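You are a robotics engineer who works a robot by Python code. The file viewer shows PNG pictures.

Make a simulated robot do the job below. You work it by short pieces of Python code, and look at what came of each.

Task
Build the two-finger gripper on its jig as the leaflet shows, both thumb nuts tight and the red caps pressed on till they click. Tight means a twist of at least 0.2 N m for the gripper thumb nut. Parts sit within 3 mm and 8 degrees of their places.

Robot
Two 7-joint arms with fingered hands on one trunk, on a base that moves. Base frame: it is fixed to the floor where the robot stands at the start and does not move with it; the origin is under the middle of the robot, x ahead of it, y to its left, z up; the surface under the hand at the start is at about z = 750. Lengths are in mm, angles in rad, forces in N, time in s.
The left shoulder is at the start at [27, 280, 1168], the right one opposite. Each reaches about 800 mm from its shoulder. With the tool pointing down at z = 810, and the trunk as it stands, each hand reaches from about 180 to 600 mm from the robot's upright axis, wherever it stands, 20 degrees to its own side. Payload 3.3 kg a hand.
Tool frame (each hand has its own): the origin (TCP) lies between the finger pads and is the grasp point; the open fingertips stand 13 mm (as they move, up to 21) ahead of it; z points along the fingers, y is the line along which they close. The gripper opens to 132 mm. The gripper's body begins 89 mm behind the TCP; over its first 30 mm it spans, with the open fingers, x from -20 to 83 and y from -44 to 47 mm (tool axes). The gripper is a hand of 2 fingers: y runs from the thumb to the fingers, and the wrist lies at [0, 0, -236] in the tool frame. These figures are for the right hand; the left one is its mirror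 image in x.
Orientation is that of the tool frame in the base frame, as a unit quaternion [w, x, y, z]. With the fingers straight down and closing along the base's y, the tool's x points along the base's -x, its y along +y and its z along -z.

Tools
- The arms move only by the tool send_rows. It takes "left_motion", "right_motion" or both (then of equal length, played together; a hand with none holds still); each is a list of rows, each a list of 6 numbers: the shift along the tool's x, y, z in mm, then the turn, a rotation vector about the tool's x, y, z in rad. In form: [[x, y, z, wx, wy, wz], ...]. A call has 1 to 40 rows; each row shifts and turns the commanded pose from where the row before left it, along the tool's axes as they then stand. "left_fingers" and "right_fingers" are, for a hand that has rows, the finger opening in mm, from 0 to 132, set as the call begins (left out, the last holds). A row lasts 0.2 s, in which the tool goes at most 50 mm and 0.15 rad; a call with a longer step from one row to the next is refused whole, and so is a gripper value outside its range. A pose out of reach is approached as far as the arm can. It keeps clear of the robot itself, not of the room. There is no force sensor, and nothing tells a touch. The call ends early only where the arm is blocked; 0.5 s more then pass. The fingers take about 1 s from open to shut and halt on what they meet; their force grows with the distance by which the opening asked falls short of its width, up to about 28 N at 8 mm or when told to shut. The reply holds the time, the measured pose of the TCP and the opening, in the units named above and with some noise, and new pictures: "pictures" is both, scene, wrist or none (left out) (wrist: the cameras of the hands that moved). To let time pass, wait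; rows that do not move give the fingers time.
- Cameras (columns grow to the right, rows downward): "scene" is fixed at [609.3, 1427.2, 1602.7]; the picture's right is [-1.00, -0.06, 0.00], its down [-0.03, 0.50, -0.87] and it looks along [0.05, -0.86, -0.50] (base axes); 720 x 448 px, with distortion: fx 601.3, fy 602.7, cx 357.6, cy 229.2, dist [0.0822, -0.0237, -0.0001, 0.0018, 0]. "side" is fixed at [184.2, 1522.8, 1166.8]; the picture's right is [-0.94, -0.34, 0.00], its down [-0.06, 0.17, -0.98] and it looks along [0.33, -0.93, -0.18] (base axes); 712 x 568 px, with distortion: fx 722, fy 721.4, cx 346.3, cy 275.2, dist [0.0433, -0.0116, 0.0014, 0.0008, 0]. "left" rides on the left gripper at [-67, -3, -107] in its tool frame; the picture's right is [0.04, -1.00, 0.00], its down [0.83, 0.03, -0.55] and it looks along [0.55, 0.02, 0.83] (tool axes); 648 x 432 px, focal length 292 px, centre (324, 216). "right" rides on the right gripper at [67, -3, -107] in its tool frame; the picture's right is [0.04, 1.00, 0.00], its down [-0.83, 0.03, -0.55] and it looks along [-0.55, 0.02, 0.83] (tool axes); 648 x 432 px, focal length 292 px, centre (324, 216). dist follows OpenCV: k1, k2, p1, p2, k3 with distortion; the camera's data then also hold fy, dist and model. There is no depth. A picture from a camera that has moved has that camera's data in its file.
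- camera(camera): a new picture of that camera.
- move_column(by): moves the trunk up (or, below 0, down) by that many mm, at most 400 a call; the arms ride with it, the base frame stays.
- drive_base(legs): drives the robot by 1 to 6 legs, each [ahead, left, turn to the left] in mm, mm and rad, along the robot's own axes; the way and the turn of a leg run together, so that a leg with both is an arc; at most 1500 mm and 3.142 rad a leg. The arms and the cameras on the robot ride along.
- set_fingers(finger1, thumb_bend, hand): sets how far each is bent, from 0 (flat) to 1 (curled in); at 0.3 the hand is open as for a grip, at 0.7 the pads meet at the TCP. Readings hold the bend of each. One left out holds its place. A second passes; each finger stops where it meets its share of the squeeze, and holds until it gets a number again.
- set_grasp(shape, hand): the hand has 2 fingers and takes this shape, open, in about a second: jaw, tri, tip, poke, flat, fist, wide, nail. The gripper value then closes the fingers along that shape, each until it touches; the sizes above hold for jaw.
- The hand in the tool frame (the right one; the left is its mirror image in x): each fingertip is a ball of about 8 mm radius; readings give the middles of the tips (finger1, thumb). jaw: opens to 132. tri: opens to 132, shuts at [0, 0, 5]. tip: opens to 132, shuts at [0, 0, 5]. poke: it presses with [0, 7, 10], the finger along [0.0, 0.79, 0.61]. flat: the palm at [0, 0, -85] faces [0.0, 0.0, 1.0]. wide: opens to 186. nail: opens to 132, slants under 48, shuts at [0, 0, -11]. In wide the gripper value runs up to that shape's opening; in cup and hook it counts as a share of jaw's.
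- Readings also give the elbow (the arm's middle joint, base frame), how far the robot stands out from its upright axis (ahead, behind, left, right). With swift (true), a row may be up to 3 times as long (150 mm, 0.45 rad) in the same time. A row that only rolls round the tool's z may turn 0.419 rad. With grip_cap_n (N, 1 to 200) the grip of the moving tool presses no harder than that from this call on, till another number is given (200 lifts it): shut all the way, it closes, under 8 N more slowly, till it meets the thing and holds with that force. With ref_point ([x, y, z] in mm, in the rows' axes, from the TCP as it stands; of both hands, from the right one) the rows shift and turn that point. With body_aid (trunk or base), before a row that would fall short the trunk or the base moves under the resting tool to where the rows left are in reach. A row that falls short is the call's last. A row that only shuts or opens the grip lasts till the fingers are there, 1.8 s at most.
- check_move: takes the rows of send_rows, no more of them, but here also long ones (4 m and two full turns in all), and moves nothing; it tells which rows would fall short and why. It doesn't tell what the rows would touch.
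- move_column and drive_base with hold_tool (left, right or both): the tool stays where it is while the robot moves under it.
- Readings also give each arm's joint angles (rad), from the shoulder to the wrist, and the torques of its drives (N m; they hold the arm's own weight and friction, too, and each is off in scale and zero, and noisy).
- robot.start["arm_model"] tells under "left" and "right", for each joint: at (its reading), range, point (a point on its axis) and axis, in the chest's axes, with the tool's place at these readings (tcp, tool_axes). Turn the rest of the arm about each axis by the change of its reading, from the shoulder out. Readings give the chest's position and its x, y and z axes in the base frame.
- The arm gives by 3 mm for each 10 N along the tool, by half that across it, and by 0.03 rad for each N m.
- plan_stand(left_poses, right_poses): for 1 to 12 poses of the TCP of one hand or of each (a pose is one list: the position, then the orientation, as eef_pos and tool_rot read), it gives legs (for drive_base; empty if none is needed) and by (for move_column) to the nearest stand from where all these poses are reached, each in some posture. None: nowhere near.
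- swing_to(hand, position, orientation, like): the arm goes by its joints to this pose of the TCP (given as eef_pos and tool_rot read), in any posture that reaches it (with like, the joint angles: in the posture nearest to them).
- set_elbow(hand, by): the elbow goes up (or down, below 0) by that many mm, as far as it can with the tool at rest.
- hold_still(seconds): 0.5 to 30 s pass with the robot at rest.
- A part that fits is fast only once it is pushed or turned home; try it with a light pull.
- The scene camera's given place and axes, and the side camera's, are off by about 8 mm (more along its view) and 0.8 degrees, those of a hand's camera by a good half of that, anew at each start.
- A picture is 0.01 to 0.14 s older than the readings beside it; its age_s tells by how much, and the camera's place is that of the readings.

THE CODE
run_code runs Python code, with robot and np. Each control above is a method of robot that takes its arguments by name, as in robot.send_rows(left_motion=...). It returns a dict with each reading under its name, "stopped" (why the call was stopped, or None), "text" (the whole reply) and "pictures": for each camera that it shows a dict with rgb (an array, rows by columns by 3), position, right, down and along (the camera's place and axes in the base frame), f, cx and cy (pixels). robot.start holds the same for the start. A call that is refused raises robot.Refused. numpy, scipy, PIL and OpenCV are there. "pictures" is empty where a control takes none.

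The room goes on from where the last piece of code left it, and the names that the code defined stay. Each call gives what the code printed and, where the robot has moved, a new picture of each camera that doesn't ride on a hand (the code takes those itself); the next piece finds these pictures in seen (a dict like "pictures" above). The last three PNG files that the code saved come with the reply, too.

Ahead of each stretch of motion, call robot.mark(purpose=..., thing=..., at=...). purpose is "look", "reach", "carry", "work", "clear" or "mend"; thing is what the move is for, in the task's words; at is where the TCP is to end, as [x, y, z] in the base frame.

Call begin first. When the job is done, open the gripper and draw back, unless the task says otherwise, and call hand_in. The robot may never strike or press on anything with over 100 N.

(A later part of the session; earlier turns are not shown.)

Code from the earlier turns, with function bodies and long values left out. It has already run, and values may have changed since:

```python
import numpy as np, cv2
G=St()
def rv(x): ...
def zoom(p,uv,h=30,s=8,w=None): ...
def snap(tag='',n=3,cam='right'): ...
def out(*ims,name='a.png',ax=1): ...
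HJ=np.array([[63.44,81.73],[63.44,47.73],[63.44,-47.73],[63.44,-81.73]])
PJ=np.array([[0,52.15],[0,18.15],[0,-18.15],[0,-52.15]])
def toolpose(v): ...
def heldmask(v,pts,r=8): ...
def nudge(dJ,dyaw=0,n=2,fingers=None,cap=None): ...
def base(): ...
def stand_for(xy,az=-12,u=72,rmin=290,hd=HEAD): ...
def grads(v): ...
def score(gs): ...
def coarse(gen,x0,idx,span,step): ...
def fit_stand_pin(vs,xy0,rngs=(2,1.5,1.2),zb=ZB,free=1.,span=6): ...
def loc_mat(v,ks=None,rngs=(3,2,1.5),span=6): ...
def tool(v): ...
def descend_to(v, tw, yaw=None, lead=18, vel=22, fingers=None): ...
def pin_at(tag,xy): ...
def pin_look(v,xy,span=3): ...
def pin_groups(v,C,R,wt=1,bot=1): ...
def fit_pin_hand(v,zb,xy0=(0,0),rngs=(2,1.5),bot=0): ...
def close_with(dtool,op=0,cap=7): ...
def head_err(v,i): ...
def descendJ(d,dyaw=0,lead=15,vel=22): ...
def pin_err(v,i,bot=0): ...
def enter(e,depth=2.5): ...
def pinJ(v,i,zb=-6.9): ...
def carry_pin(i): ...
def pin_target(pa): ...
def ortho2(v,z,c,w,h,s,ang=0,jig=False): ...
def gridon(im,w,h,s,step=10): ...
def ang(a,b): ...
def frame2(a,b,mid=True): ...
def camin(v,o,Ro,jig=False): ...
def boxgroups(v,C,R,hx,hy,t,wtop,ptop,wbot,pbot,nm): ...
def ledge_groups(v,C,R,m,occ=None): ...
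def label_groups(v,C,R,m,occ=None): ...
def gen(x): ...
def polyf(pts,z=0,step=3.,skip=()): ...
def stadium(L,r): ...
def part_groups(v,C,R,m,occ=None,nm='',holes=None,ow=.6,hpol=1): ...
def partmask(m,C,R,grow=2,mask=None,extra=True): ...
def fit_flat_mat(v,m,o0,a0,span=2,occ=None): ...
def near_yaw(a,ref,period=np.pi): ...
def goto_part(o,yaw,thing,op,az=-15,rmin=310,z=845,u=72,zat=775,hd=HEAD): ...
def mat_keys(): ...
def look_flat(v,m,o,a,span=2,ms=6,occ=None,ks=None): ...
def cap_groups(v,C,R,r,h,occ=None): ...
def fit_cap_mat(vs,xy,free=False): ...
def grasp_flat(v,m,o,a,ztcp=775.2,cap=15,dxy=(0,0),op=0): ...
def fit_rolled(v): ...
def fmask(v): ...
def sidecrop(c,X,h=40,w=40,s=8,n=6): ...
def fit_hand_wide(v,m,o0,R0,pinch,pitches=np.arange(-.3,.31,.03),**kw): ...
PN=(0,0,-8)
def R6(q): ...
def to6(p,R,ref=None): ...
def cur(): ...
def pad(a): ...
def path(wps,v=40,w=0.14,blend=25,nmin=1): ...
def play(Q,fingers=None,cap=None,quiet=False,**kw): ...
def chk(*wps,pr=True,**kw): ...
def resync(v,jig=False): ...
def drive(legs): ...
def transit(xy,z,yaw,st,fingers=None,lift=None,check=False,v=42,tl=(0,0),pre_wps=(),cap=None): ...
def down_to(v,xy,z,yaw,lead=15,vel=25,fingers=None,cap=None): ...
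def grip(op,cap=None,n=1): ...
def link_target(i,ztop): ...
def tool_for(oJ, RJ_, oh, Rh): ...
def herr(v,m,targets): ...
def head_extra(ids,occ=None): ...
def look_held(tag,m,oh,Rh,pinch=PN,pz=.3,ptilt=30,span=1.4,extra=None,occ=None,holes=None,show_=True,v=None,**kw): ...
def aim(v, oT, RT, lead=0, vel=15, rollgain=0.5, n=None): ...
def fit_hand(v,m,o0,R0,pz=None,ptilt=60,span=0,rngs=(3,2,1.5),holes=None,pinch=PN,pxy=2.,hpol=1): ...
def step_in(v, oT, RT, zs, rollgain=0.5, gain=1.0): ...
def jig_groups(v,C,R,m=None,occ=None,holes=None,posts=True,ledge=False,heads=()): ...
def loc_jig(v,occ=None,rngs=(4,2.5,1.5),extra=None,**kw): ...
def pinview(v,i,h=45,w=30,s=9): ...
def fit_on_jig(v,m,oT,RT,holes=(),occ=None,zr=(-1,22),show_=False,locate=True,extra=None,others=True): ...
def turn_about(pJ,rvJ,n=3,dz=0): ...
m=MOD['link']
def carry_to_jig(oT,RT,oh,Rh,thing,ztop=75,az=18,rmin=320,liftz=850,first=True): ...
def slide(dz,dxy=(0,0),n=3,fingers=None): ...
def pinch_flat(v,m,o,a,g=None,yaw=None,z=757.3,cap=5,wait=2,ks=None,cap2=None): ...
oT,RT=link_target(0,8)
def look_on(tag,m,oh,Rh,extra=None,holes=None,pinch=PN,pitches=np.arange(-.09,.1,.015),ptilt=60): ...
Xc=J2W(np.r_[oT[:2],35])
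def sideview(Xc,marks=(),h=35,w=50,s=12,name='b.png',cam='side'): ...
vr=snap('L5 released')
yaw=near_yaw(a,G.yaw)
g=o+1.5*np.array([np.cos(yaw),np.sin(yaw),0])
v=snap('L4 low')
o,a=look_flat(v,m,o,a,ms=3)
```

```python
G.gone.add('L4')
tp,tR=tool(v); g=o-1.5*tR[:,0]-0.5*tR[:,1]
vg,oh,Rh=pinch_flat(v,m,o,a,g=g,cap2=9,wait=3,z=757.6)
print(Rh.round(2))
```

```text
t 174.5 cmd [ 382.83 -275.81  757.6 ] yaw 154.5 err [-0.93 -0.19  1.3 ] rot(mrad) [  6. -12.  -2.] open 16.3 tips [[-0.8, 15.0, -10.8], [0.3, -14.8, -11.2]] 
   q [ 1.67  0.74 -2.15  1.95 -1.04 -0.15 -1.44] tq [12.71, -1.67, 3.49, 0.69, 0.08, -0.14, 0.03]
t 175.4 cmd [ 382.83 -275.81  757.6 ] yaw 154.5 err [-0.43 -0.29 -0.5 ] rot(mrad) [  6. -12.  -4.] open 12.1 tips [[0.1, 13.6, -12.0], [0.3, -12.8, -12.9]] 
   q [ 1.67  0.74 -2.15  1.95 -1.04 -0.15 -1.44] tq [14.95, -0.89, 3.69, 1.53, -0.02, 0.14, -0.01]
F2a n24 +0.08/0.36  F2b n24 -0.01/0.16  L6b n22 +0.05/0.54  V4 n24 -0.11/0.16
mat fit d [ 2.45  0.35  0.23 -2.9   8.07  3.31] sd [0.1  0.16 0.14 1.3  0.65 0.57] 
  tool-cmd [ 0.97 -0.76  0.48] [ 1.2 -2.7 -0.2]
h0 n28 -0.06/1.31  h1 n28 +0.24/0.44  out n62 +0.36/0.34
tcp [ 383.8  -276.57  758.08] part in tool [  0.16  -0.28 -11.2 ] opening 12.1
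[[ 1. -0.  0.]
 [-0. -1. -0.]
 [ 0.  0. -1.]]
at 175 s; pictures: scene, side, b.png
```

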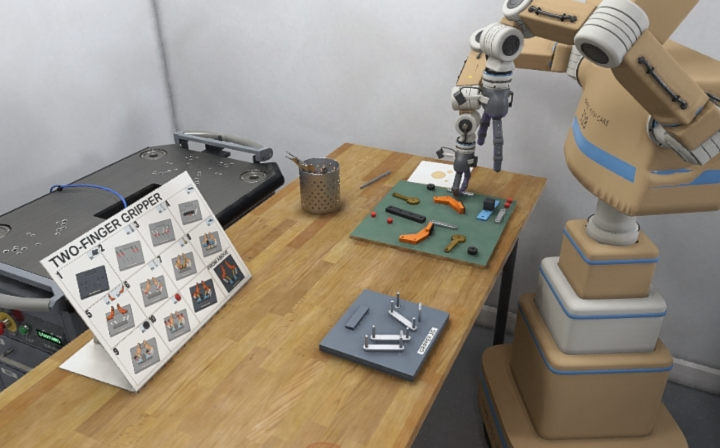

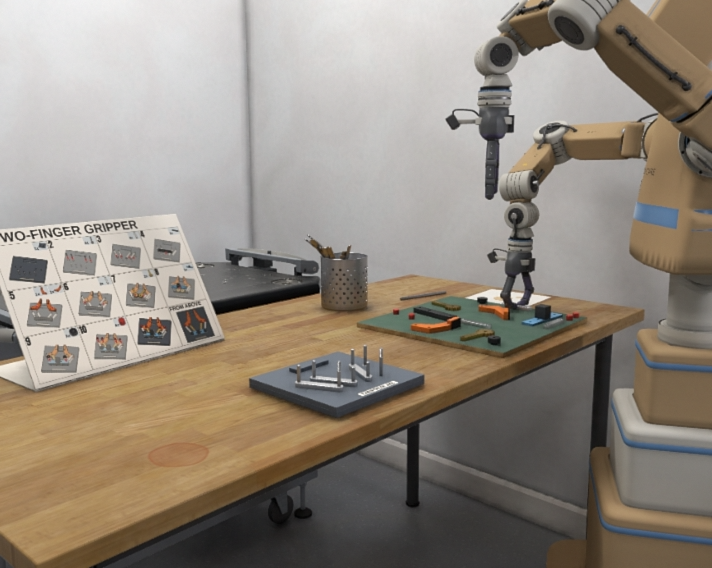

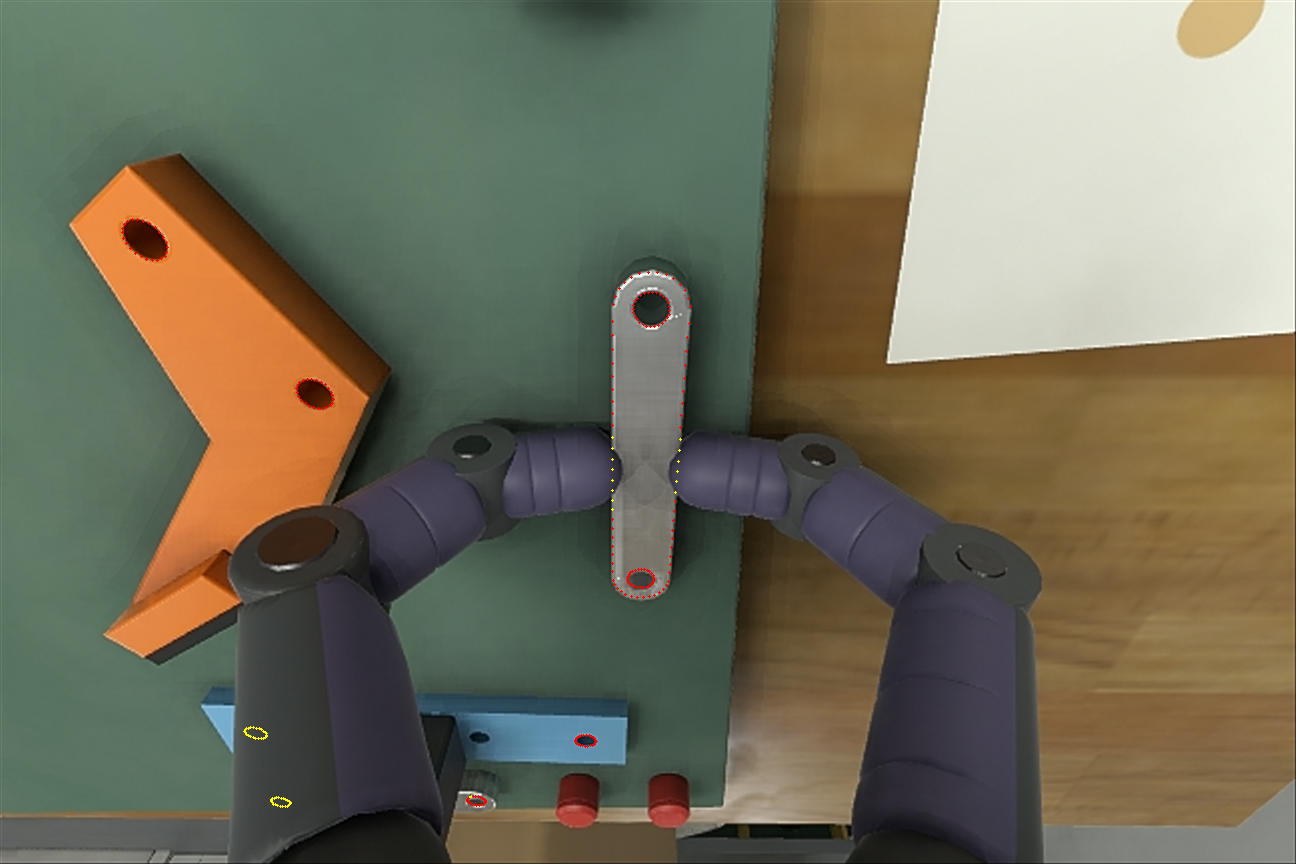

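```python
oT,RT=link_target(3,8); RTp=RT@rv([0,-.04,0]); oTp=oT-.2*RT[:,0]
r=carry_to_jig(oTp,RTp,oh,Rh,'link',ztop=76)
v=snap('L4 above jig')
oh,Rh=fit_hand_wide(v,m,np.r_[oh[:2],-10.3],Rh,PN,pitches=np.arange(-.15,.16,.03))
v,oh,Rh=look_held('',m,oh,Rh,extra=head_extra([3]),v=v)
E=herr(v,m,[PJ[3],HJ[3]])
```

```text
stand [234.11 361.56   0.3 ] 320 30.526799911690844 q [558.06 340.41 834.81   2.29   0.     0.04]
base [234.6 361.2   0.3] None
t 181.4 cmd [558.51 339.4  834.81] yaw 131.4 err [-3.91  0.8   1.19] rot(mrad) [ 5. -6. -3.] open 11.5 tips [[0.1, 13.6, -12.0], [0.1, -13.3, -12.5]] 
   q [ 1.83  0.12 -1.96  2.06 -1.19  0.02 -0.09] tq [16.6, -0.44, 4.24, 0.68, -0.01, -0.07, -0.02]
coarse 78.06207664044675 -0.03 [ 0.    0.   -0.01]
h0 n28 -0.12/0.17  h1 n28 +0.27/0.19  out n62 +0.03/0.18
in hand o [  0.34  -0.2  -10.93] zp -10.93 pitch 21 roll -6 change [ 0.14  0.09 -0.63] [-3.5 11.2 -0. ]
h0 n28 -0.12/0.17  h1 n28 +0.27/0.19  out n62 +0.03/0.18
in hand o [  0.35  -0.2  -10.93] zp -10.94 pitch 21 roll -6 change [ 0. -0. -0.] [ 0.   0.1 -0. ]
e-x n19 +0.06/0.05  e+x n10 -0.03/0.04  e+y n30 -0.02/0.09  e-y n40 -0.04/0.08  head n20 +0.13/0.50
jig fit d [-1.01 -1.94  0.06  1.91 -2.19 -0.74] sd [0.27 0.25 0.24 1.22 1.17 0.6 ] 
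  tcpJ [ 27.43 -70.66  66.12] tool-cmd [-5.75 -0.44  1.31] [ 5.8 -7.7 -4. ]
hole bottoms - pins: [[-4.09, -3.44, 68.29], [-4.29, -3.82, 69.83]] tilt mrad [22.  6.]
at 181 s; pictures: scene, side, a.png
```

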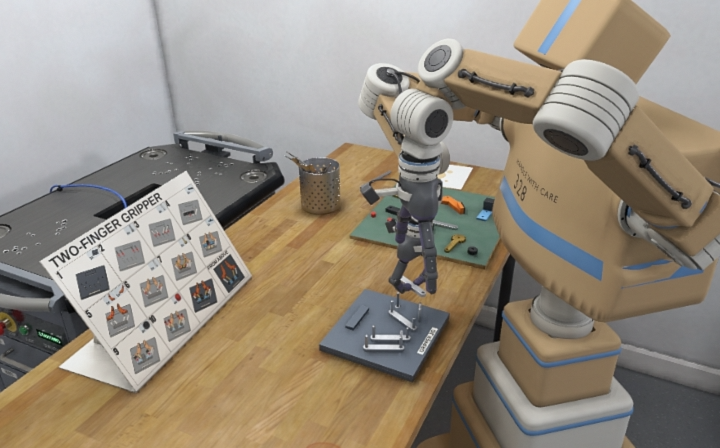

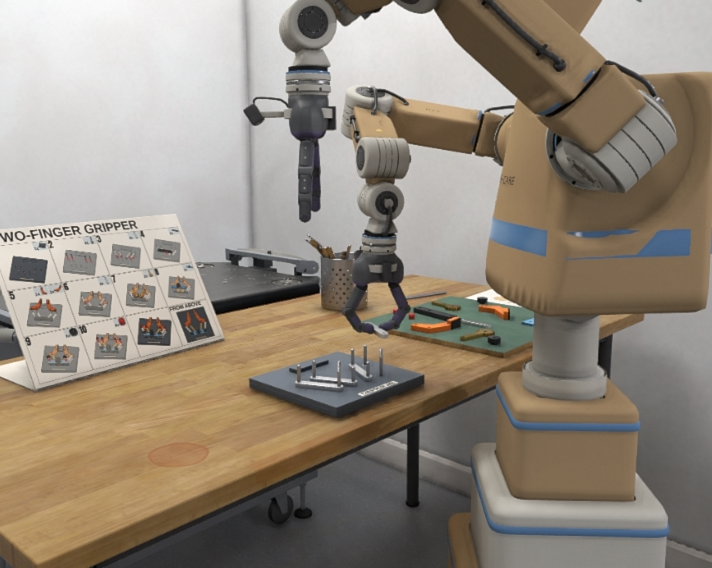

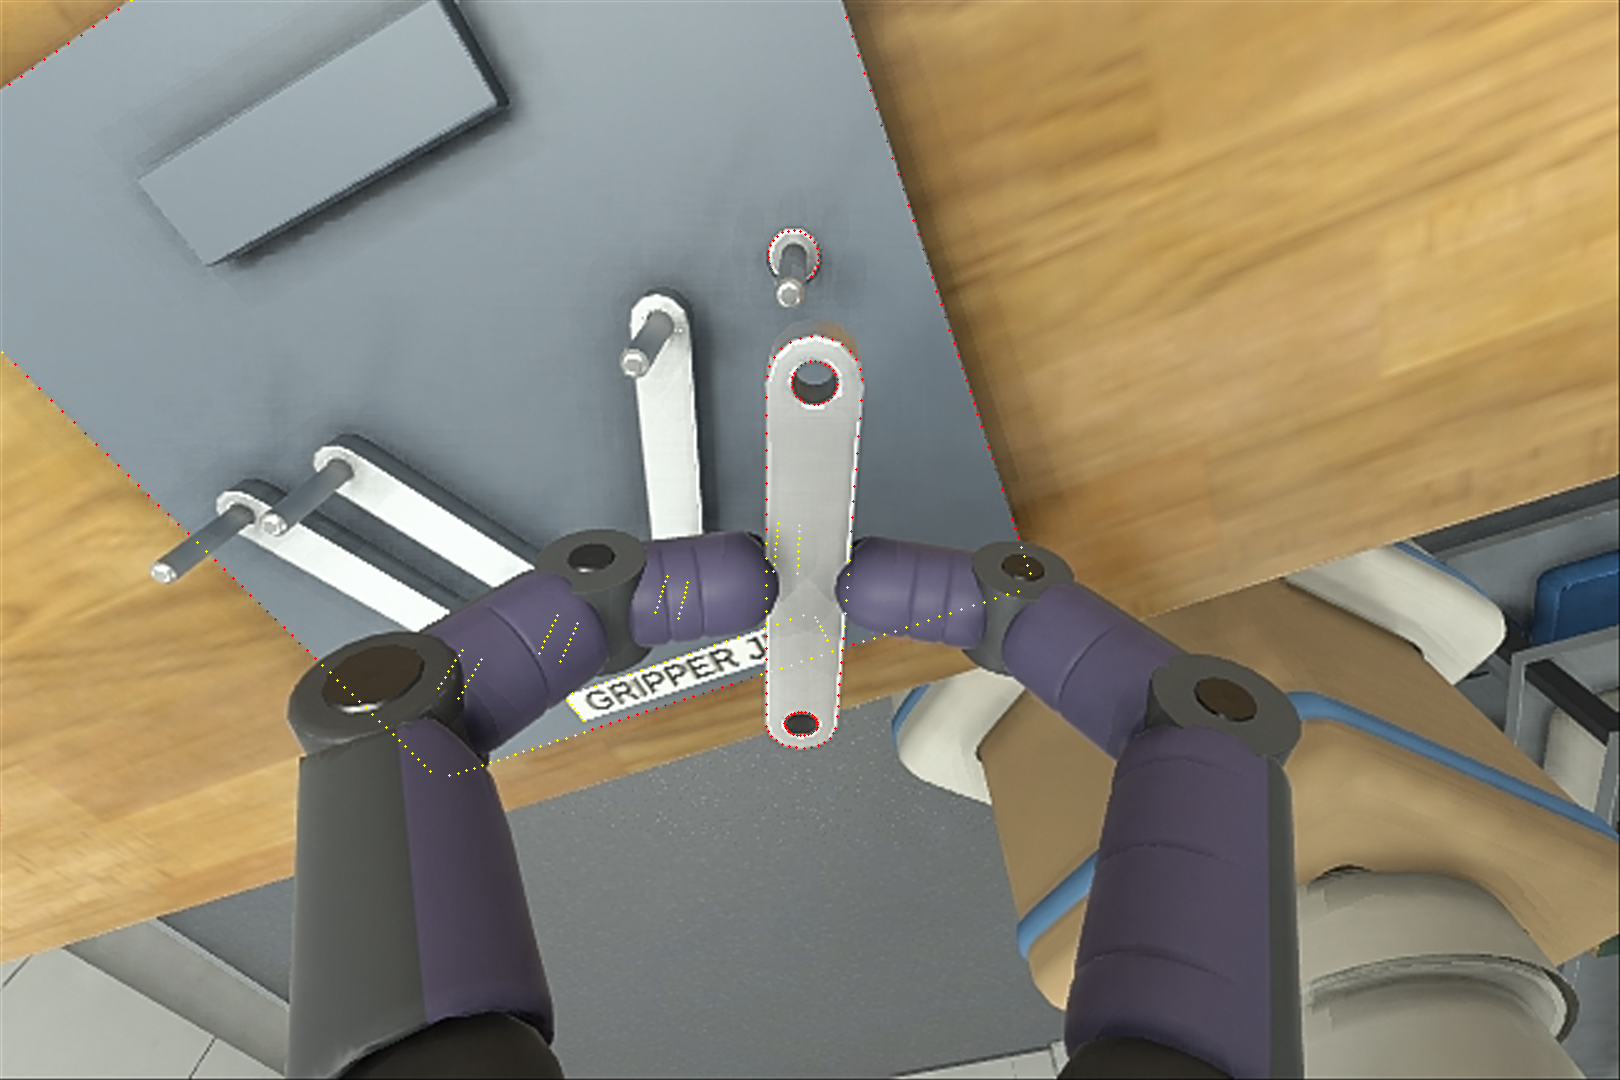

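```python
aim(v,np.r_[oTp[:2]+[0,-1.2],62.3],RTp,lead=5)
v,oh,Rh=look_held('L4 near',m,oh,Rh,extra=head_extra([3]))
E=herr(v,m,[PJ[3],HJ[3]])
```

```text
t 182.1 cmd [557.69 339.4  821.37] yaw 131.5 err [ 1.41  0.2  -1.47] rot(mrad) [4. 2. 6.] open 11.5 tips [[0.1, 13.6, -12.0], [0.1, -13.3, -12.5]] 
   q [ 1.8   0.1  -1.99  2.01 -1.19 -0.01 -0.12] tq [16.53, -0.16, 4.6, 0.55, -0.15, -0.19, 0.11]
h0 n28 -0.10/0.13  h1 n28 +0.29/0.16  out n62 +0.02/0.16
in hand o [  0.35  -0.2  -10.93] zp -10.94 pitch 21 roll -5 change [-0.  0.  0.] [ 0.3 -0.2 -0.1]
e-x n30 -0.00/0.13  e+x n8 -0.08/0.04  e+y n26 +0.00/0.14  e-y n36 -0.03/0.05  lab n17 +0.00/0.13  post n2 -0.01/0.02  head n18 +0.23/0.70
jig fit d [-0.95 -0.97  0.69  0.92 -2.2  -1.41] sd [0.24 0.19 0.19 0.97 1.12 0.65] 
  tcpJ [ 32.09 -68.49  50.62] tool-cmd [ 0.2  -0.3  -0.75] [ 2.7 -1.6  3.2]
hole bottoms - pins: [[0.4, -1.55, 52.19], [0.45, -1.33, 54.91]] tilt mrad [39.  6.]
at 182 s; pictures: scene, side, a.png
```

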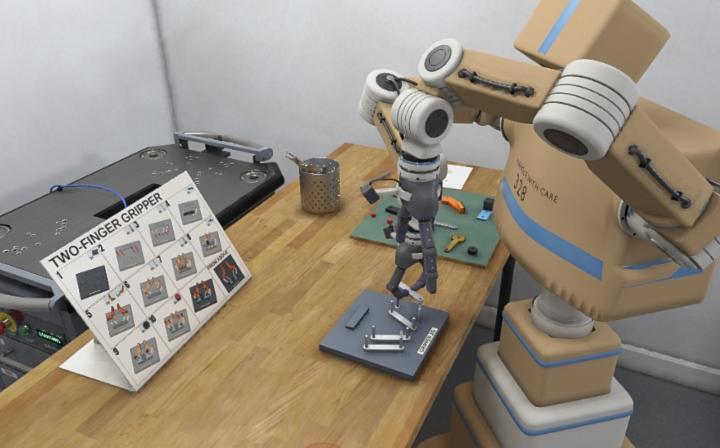

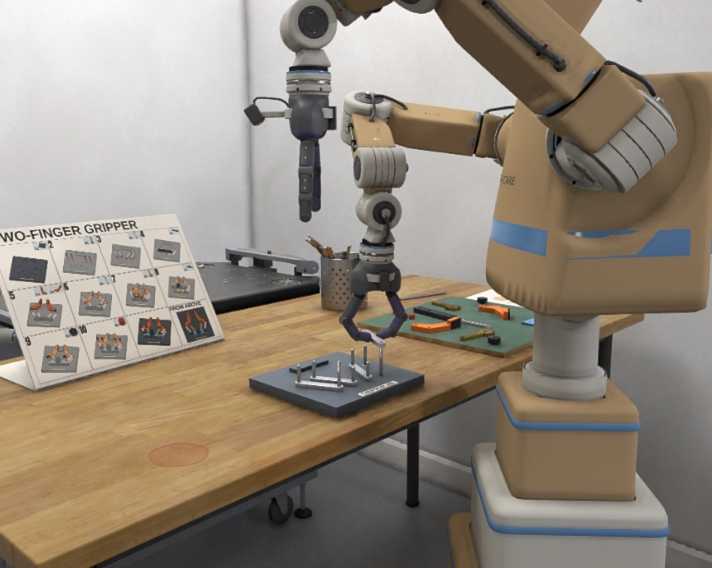

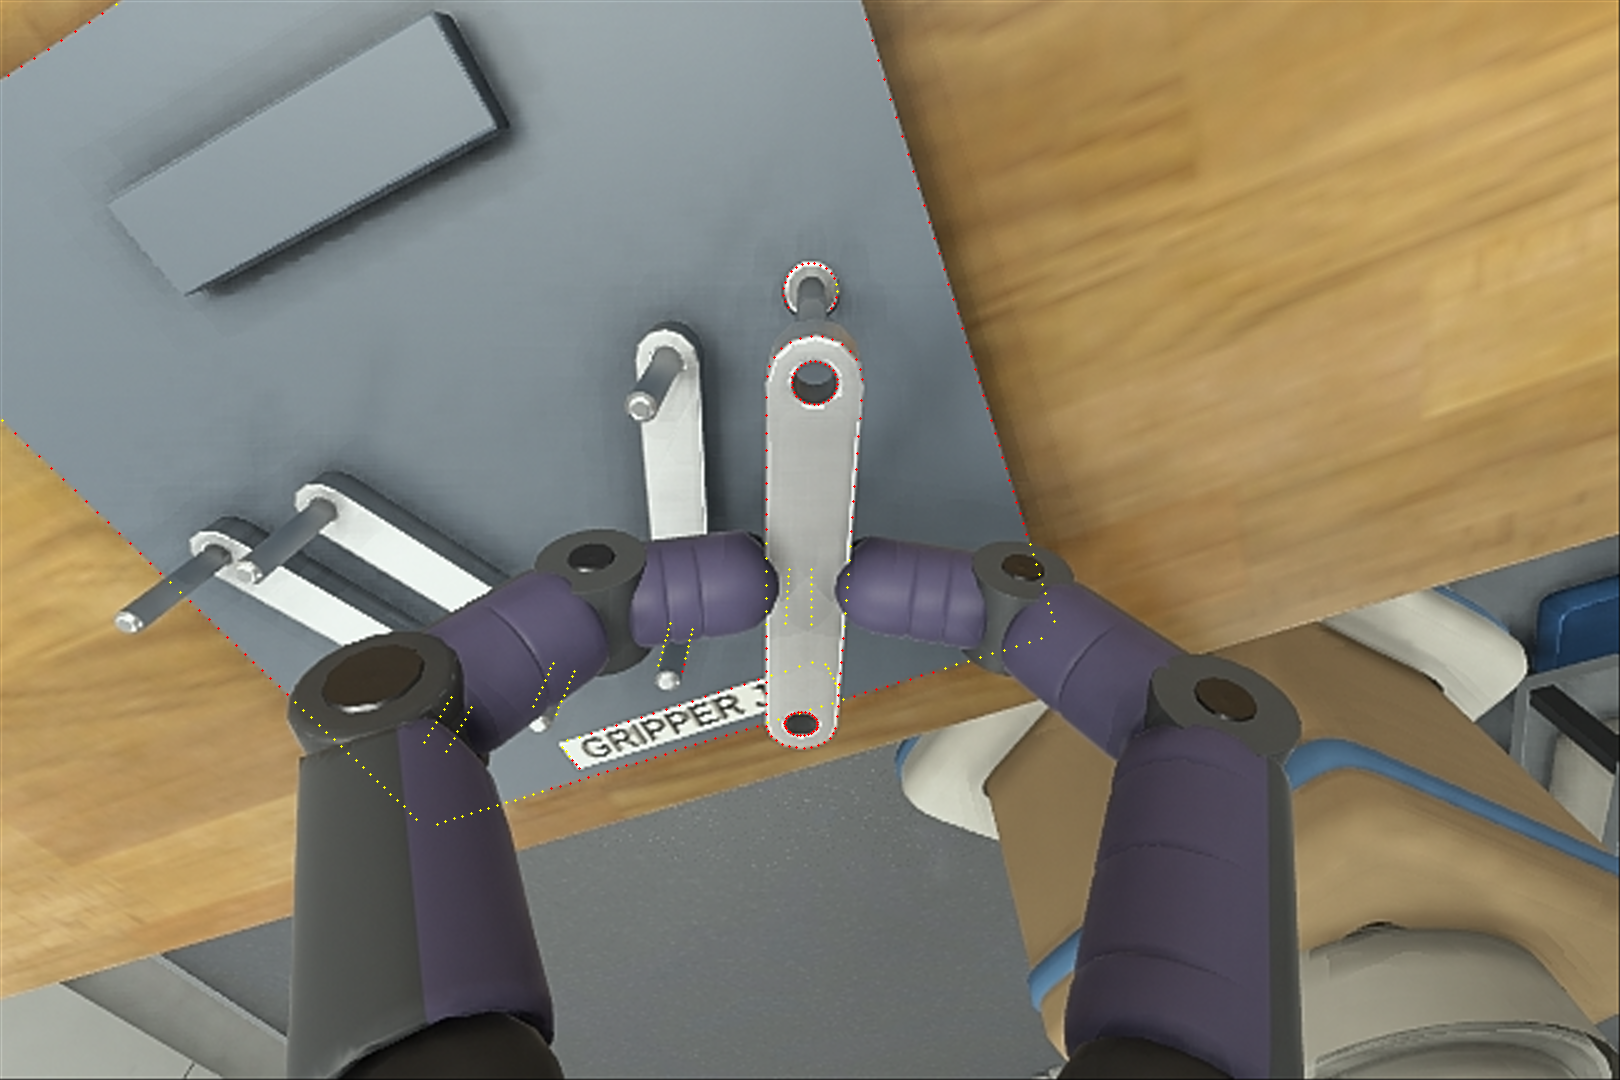

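```python
step_in(v,oTp,RTp,[60.7],gain=.85,rollgain=.3)
v,oh,Rh=look_held('L4 tip',m,oh,Rh,extra=head_extra([3]))
E=herr(v,m,[PJ[3],HJ[3]])
```

```text
t 182.8 cmd [558.14 340.29 819.77] yaw 131.5 err [-0.24  1.91 -1.17] rot(mrad) [ 3.  2. -6.] open 11.5 tips [[0.1, 13.6, -12.0], [0.1, -13.3, -12.5]] 
   q [ 1.8   0.1  -1.99  2.   -1.19 -0.01 -0.12] tq [15.73, 0.03, 4.26, 0.03, -0.06, -0.06, 0.03]
h0 n28 -0.10/0.14  h1 n28 +0.28/0.16  out n62 +0.02/0.19
in hand o [  0.34  -0.2  -10.92] zp -10.93 pitch 21 roll -6 change [-0.  0.  0.] [-0.1  0.1 -0.1]
e-x n31 -0.03/0.10  e+x n7 -0.05/0.02  e+y n25 -0.00/0.13  e-y n37 -0.03/0.09  lab n17 +0.04/0.19  post n2 +0.11/0.08  head n20 +0.30/0.56
jig fit d [ 0.16 -1.91  1.12  1.   -2.6  -1.13] sd [0.23 0.19 0.19 0.97 1.12 0.63] 
  tcpJ [ 31.56 -67.64  50.02] tool-cmd [-0.39 -0.21  0.25] [ 1.9 -1.  -5.5]
hole bottoms - pins: [[-0.01, -0.44, 51.58], [-0.21, -0.74, 54.32]] tilt mrad [39.  6.]
at 183 s; pictures: scene, side, a.png
```

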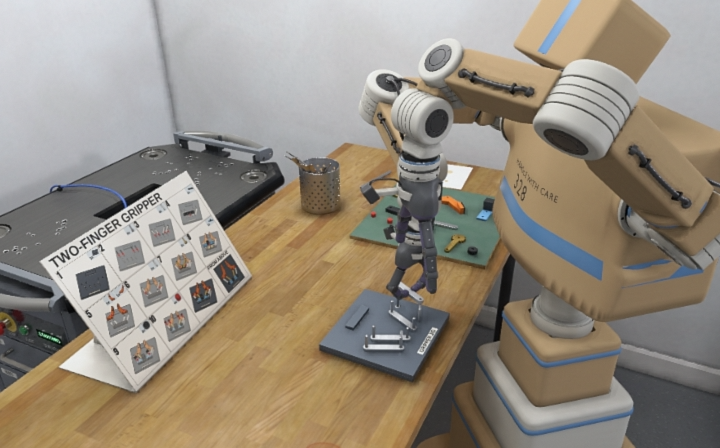

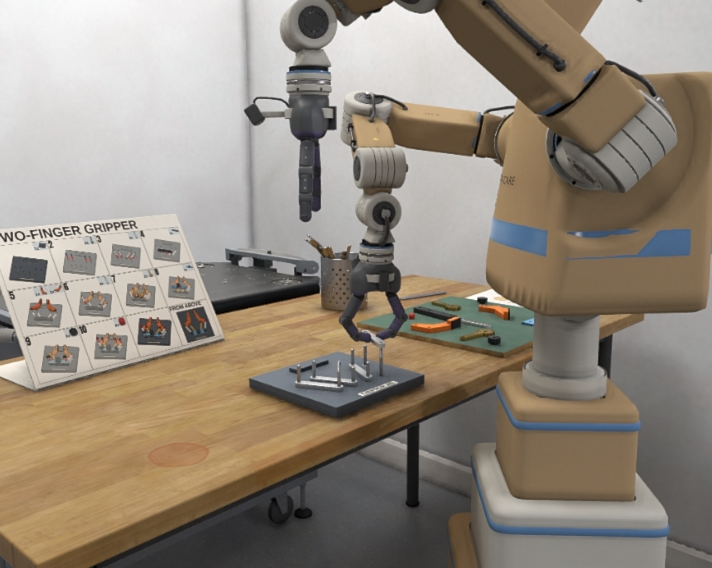

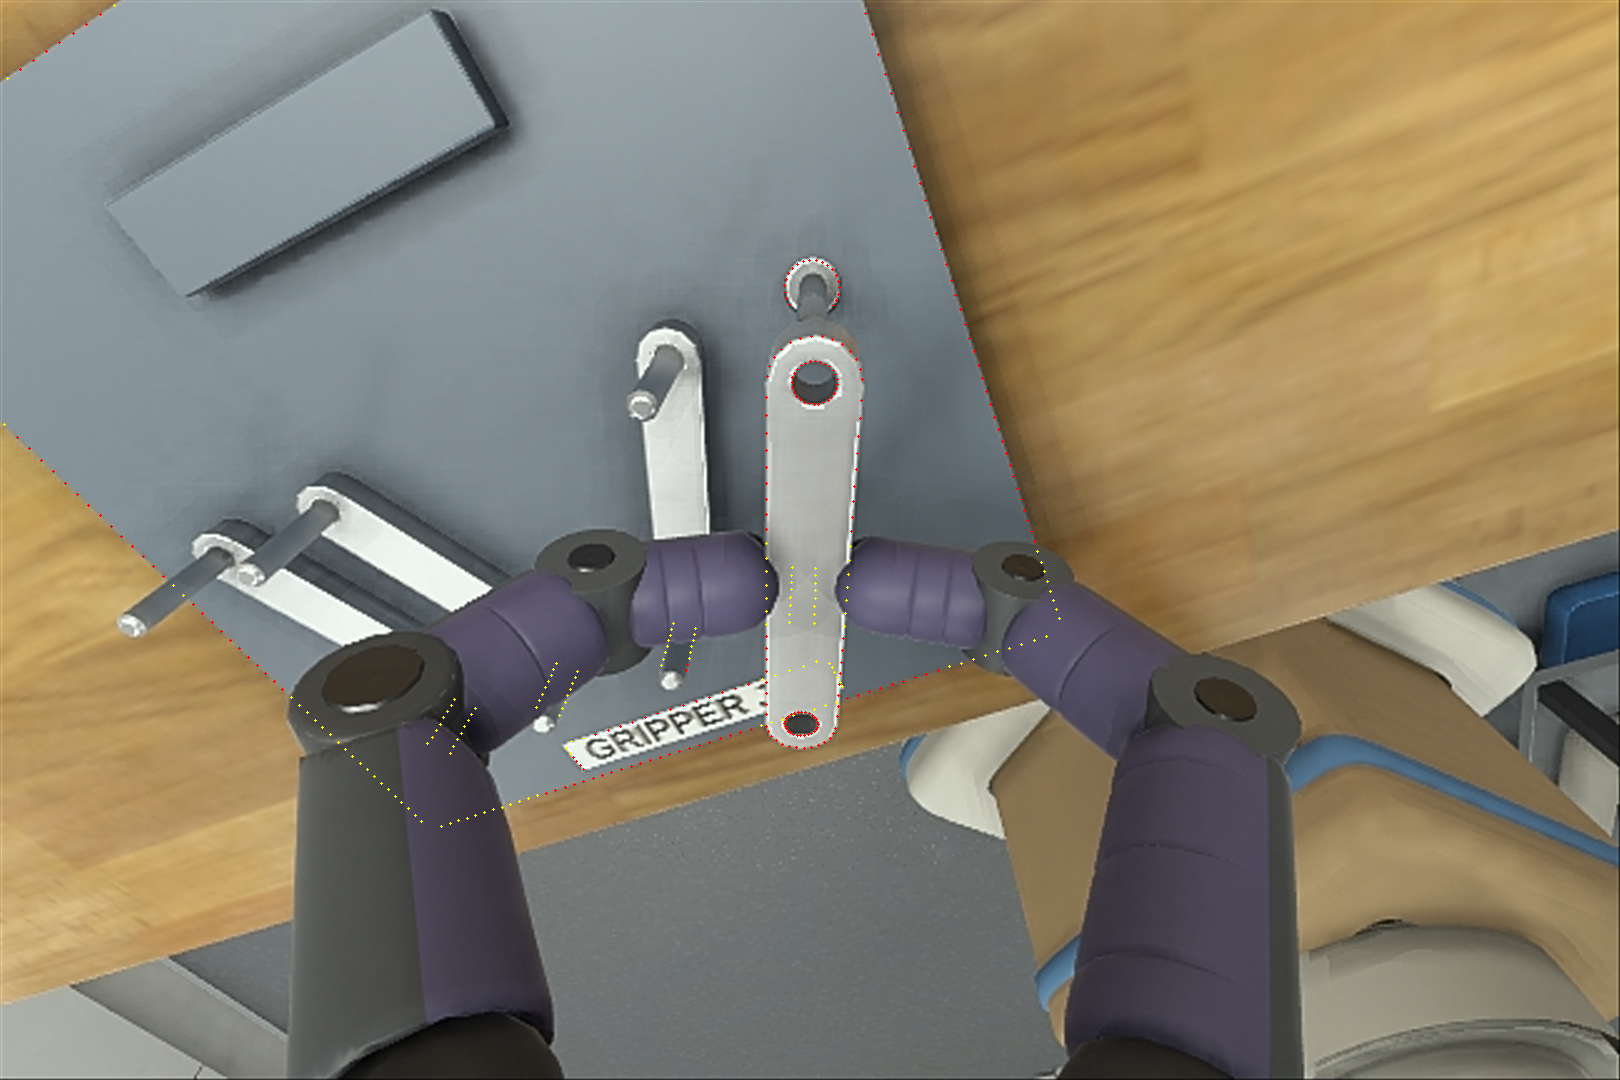

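```python
v0=v
slide(-11,(0.05,.35),n=4)
v,oh,Rh=look_on('L4 on post',m,oh,Rh,extra=head_extra([3]),holes=[1])
E=herr(v,m,[PJ[3],HJ[3]])
```

```text
t 183.9 cmd [558.32 340.59 808.77] yaw 131.5 err [ 0.18  0.81 -0.57] rot(mrad) [ 3.  2. -6.] open 11.5 tips [[0.1, 13.6, -12.0], [0.1, -13.3, -12.5]] 
   q [ 1.77  0.09 -2.01  1.98 -1.18 -0.04 -0.13] tq [16.0, -0.67, 4.52, 0.33, -0.02, -0.17, 0.05]
coarse 74.29574517145464 -0.015 [ 0.    0.   -0.01]
h1 n28 +0.29/0.22  out n62 +0.10/0.18
in hand o [  0.31  -0.17 -10.87] zp -10.89 pitch 35 roll -0 change [-0.08  0.01  0.04] [ 5.5  0.8 -1.3]
h1 n28 +0.29/0.22  out n62 +0.10/0.18
in hand o [  0.31  -0.17 -10.87] zp -10.88 pitch 35 roll -0 change [-0.  0.  0.] [-0. -0. -0.]
e-x n33 -0.04/0.13  e+x n2 -0.08/0.04  e+y n23 -0.00/0.12  e-y n33 -0.05/0.08  lab n20 -0.01/0.13  post n6 -0.21/0.55  head n19 +0.37/0.43
jig fit d [-0.49 -1.65  0.94  1.   -2.27 -0.35] sd [0.22 0.17 0.19 0.91 1.08 0.67] 
  tcpJ [ 31.63 -67.45  38.98] tool-cmd [-0.44 -0.36  0.21] [ 2.3 -0.7 -5.2]
hole bottoms - pins: [[-0.11, -0.23, 41.0], [-0.22, -0.41, 42.72]] tilt mrad [24. 12.]
at 184 s; pictures: scene, side, a.png
```

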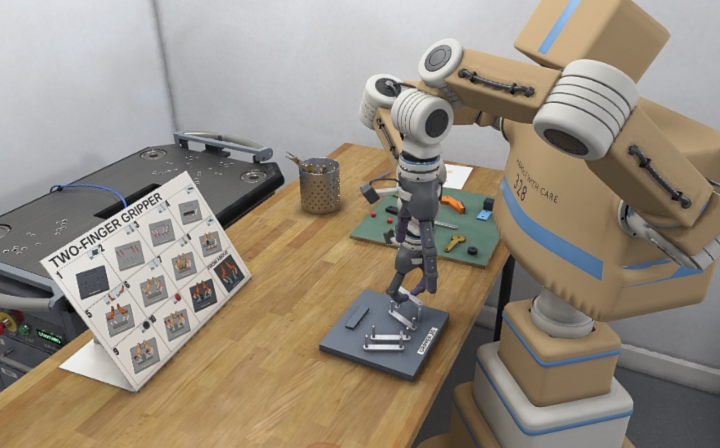

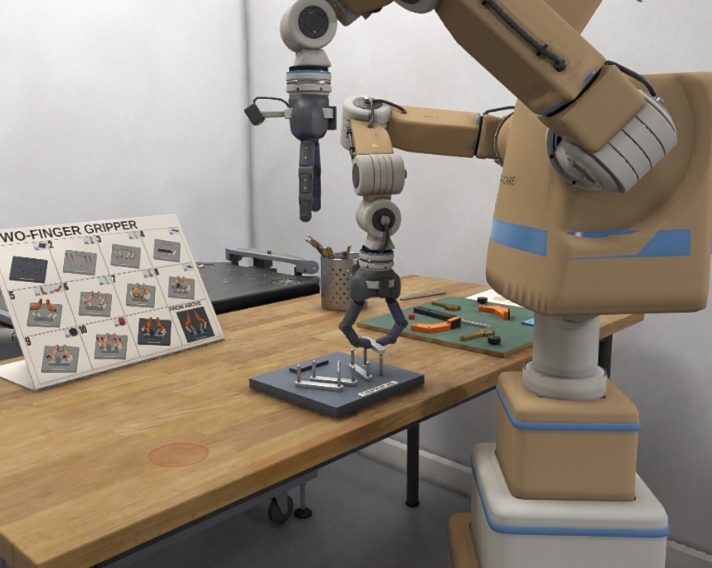

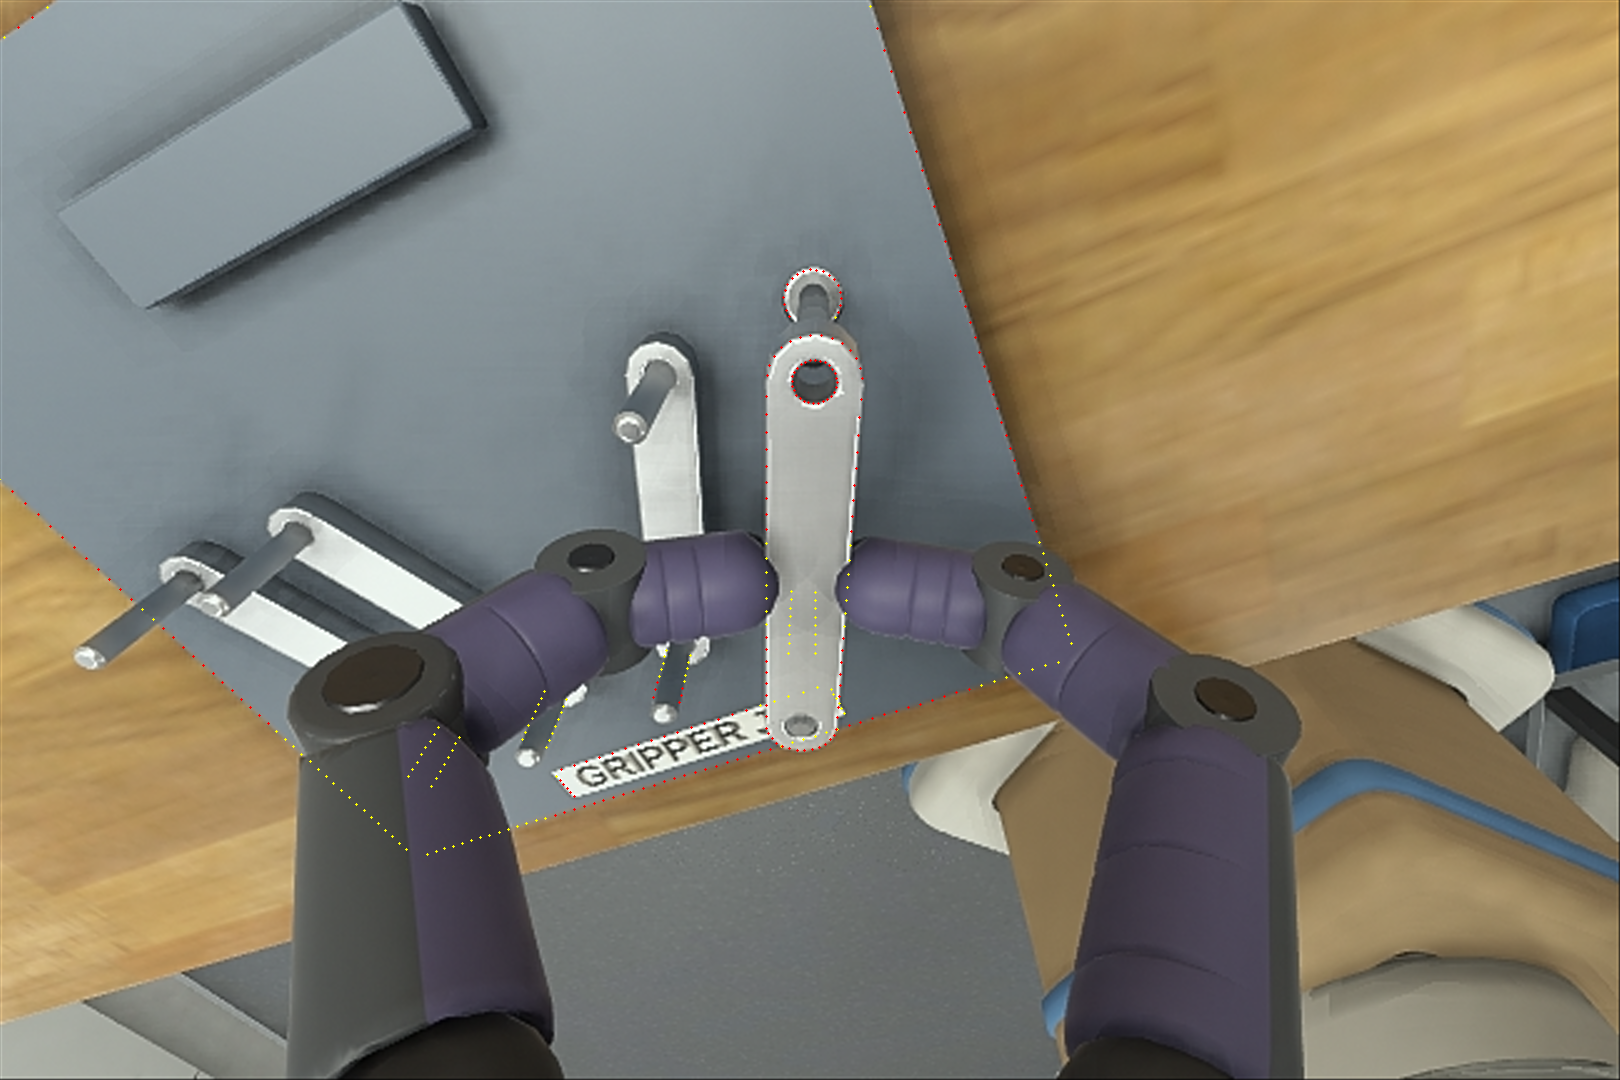

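```python
slide(-10,(0.05,.15),n=3)
v,oh,Rh=look_on('L4 on both',m,oh,Rh,extra=head_extra([]),holes=[],pitches=np.arange(-.06,.07,.015))
E=herr(v,m,[PJ[3],HJ[3]])
out(zoom(v0,(322,220),100,5,40),zoom(v,(322,220),100,5,40),name='b.png')
```

```text
t 184.8 cmd [558.43 340.71 798.77] yaw 131.5 err [-0.83  1.79  0.43] rot(mrad) [ 1.  3. -6.] open 11.5 tips [[0.1, 13.6, -12.0], [0.1, -13.3, -12.5]] 
   q [ 1.74  0.08 -2.03  1.96 -1.17 -0.06 -0.14] tq [15.67, -0.54, 4.07, 0.45, -0.06, -0.19, 0.11]
coarse 56.103529454921514 0.0 [ 0.    0.   -0.01]
out n59 +0.15/0.28
in hand o [ -0.16  -0.16 -10.48] zp -10.47 pitch 59 roll 1 change [-0.53  0.01  0.39] [  0.8 -23.8   1.6]
out n59 +0.14/0.30
in hand o [ -0.17  -0.16 -10.46] zp -10.45 pitch 59 roll 1 change [-0.01  0.    0.01] [ 0.  -0.4  0. ]
e-x n38 -0.06/0.10  e+y n21 -0.00/0.05  e-y n31 -0.02/0.07  lab n23 +0.00/0.23  post n9 -0.17/0.26
jig fit d [ 0.86 -2.01 -0.18  2.16  0.28 -0.29] sd [0.26 0.2  0.25 1.08 1.27 0.82] 
  tcpJ [ 31.79 -67.32  29.07] tool-cmd [-0.34 -0.43  0.3 ] [ 2.7  1.7 -4.4]
hole bottoms - pins: [[-0.52, 0.18, 31.56], [-0.62, -0.03, 31.46]] tilt mrad [-2. 11.]
at 185 s; pictures: scene, side, a.png, b.png
```

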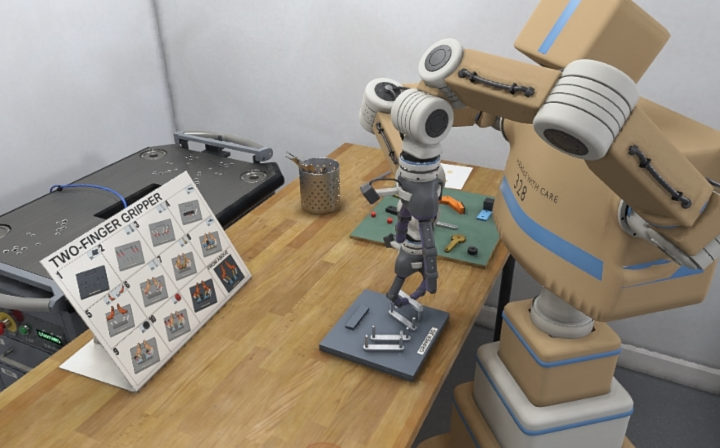

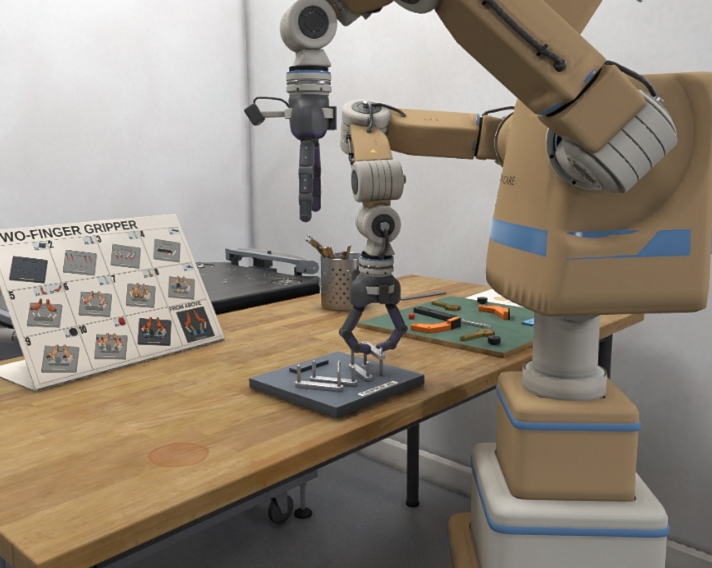

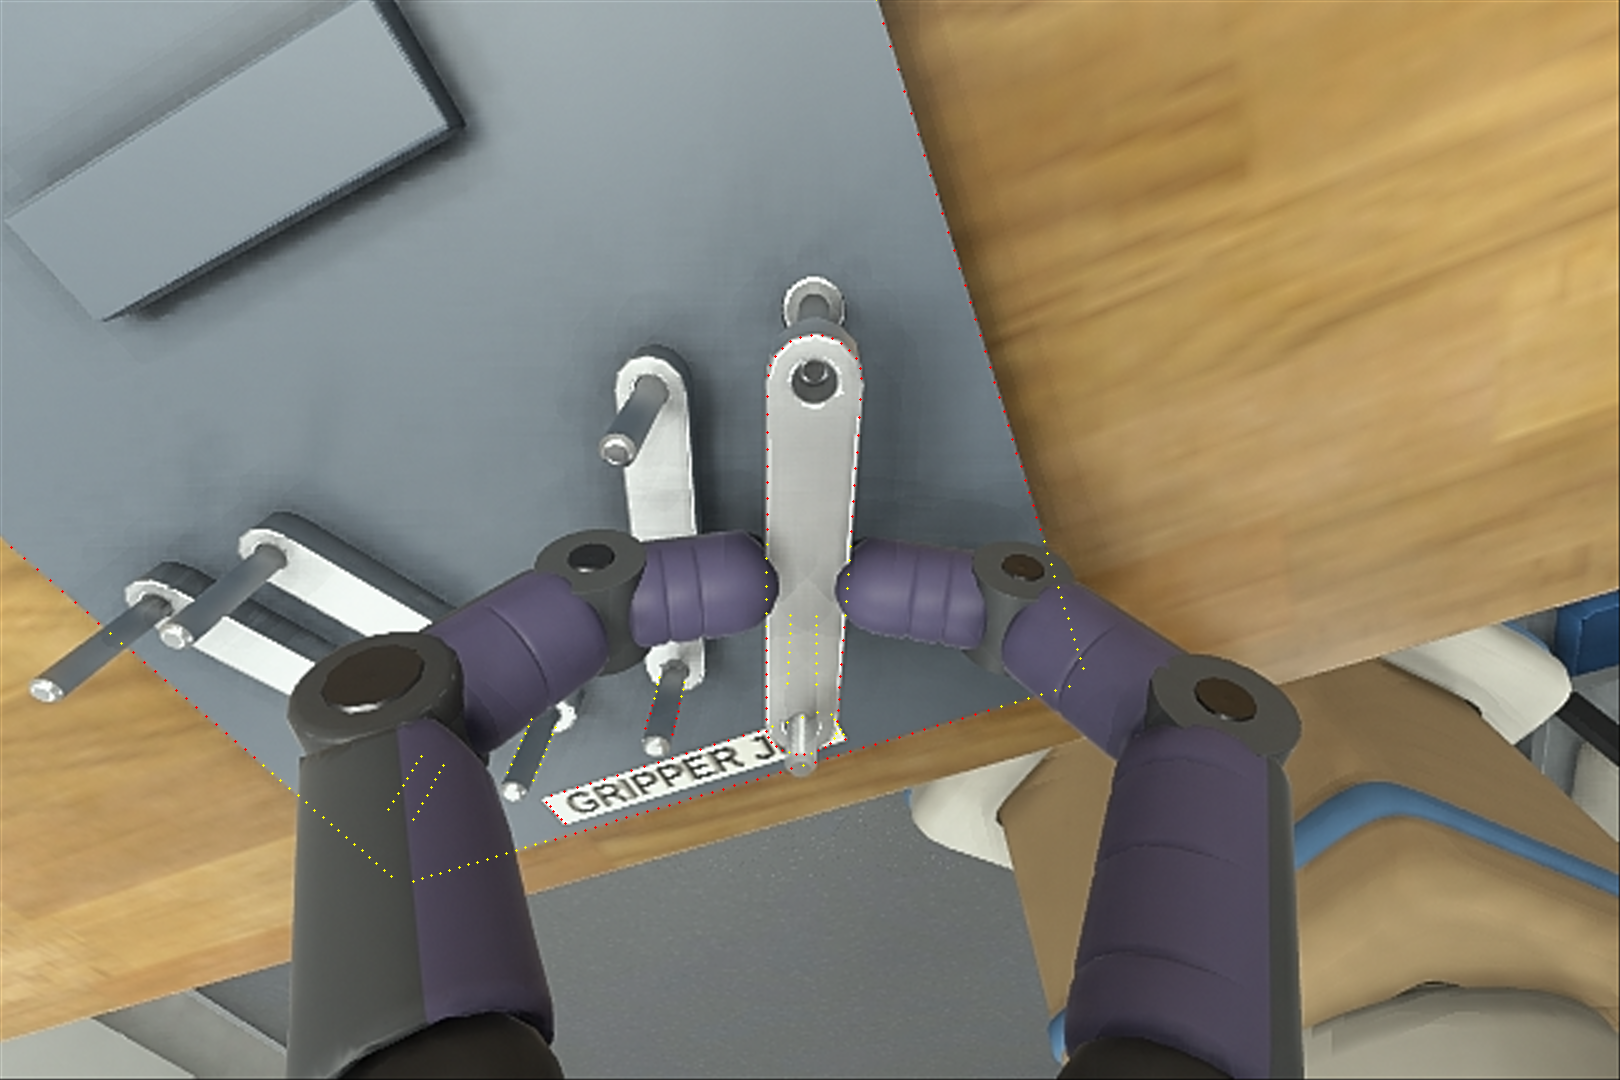

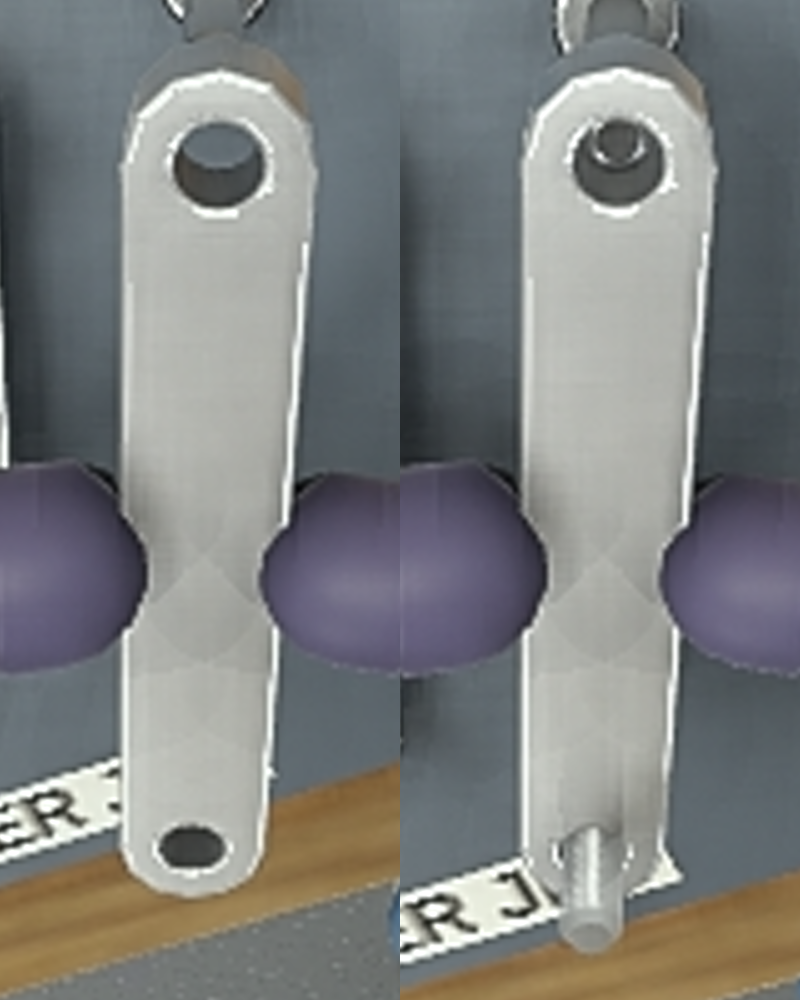

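```python
robot.mark(purpose='clear',thing='link',at=(G.p+[0,0,50]).tolist())
grip(23,5)
vr=snap('L4 released'); G.postz[3]=8
o_,R_=fit_on_jig(vr,m,oT,RT,zr=(-1,34))
```

```text
t 186.0 cmd [558.43 340.71 798.77] yaw 131.5 err [-0.73  1.99  0.73] rot(mrad) [ 1.  3. -6.] open 21.6 tips [[0.0, 19.6, -10.8], [0.6, -19.7, -12.9]] 
   q [ 1.74  0.08 -2.02  1.97 -1.17 -0.06 -0.14] tq [16.03, -1.03, 4.07, 0.46, -0.05, -0.04, 0.04]
e-x n44 -0.06/0.09  e+y n17 -0.00/0.03  e-y n32 -0.00/0.10  lab n31 +0.02/0.15  post n17 -0.00/0.18
jig fit d [ 0.79 -2.1  -0.26  3.24  0.04 -0.49] sd [0.23 0.19 0.24 1.06 1.2  0.78] 
  tcpJ [ 31.76 -67.11  29.31] tool-cmd [-0.28 -0.22  0.54] [ 4.   0.9 -4.6]
out n72 -0.01/0.21
on jig: dz 0.66 pitch -16 roll 4 mrad; holes dz [np.float64(0.11), np.float64(1.2)] sd [0.37 0.67 1.8 ]
at 186 s; pictures: scene, side, a.png
```

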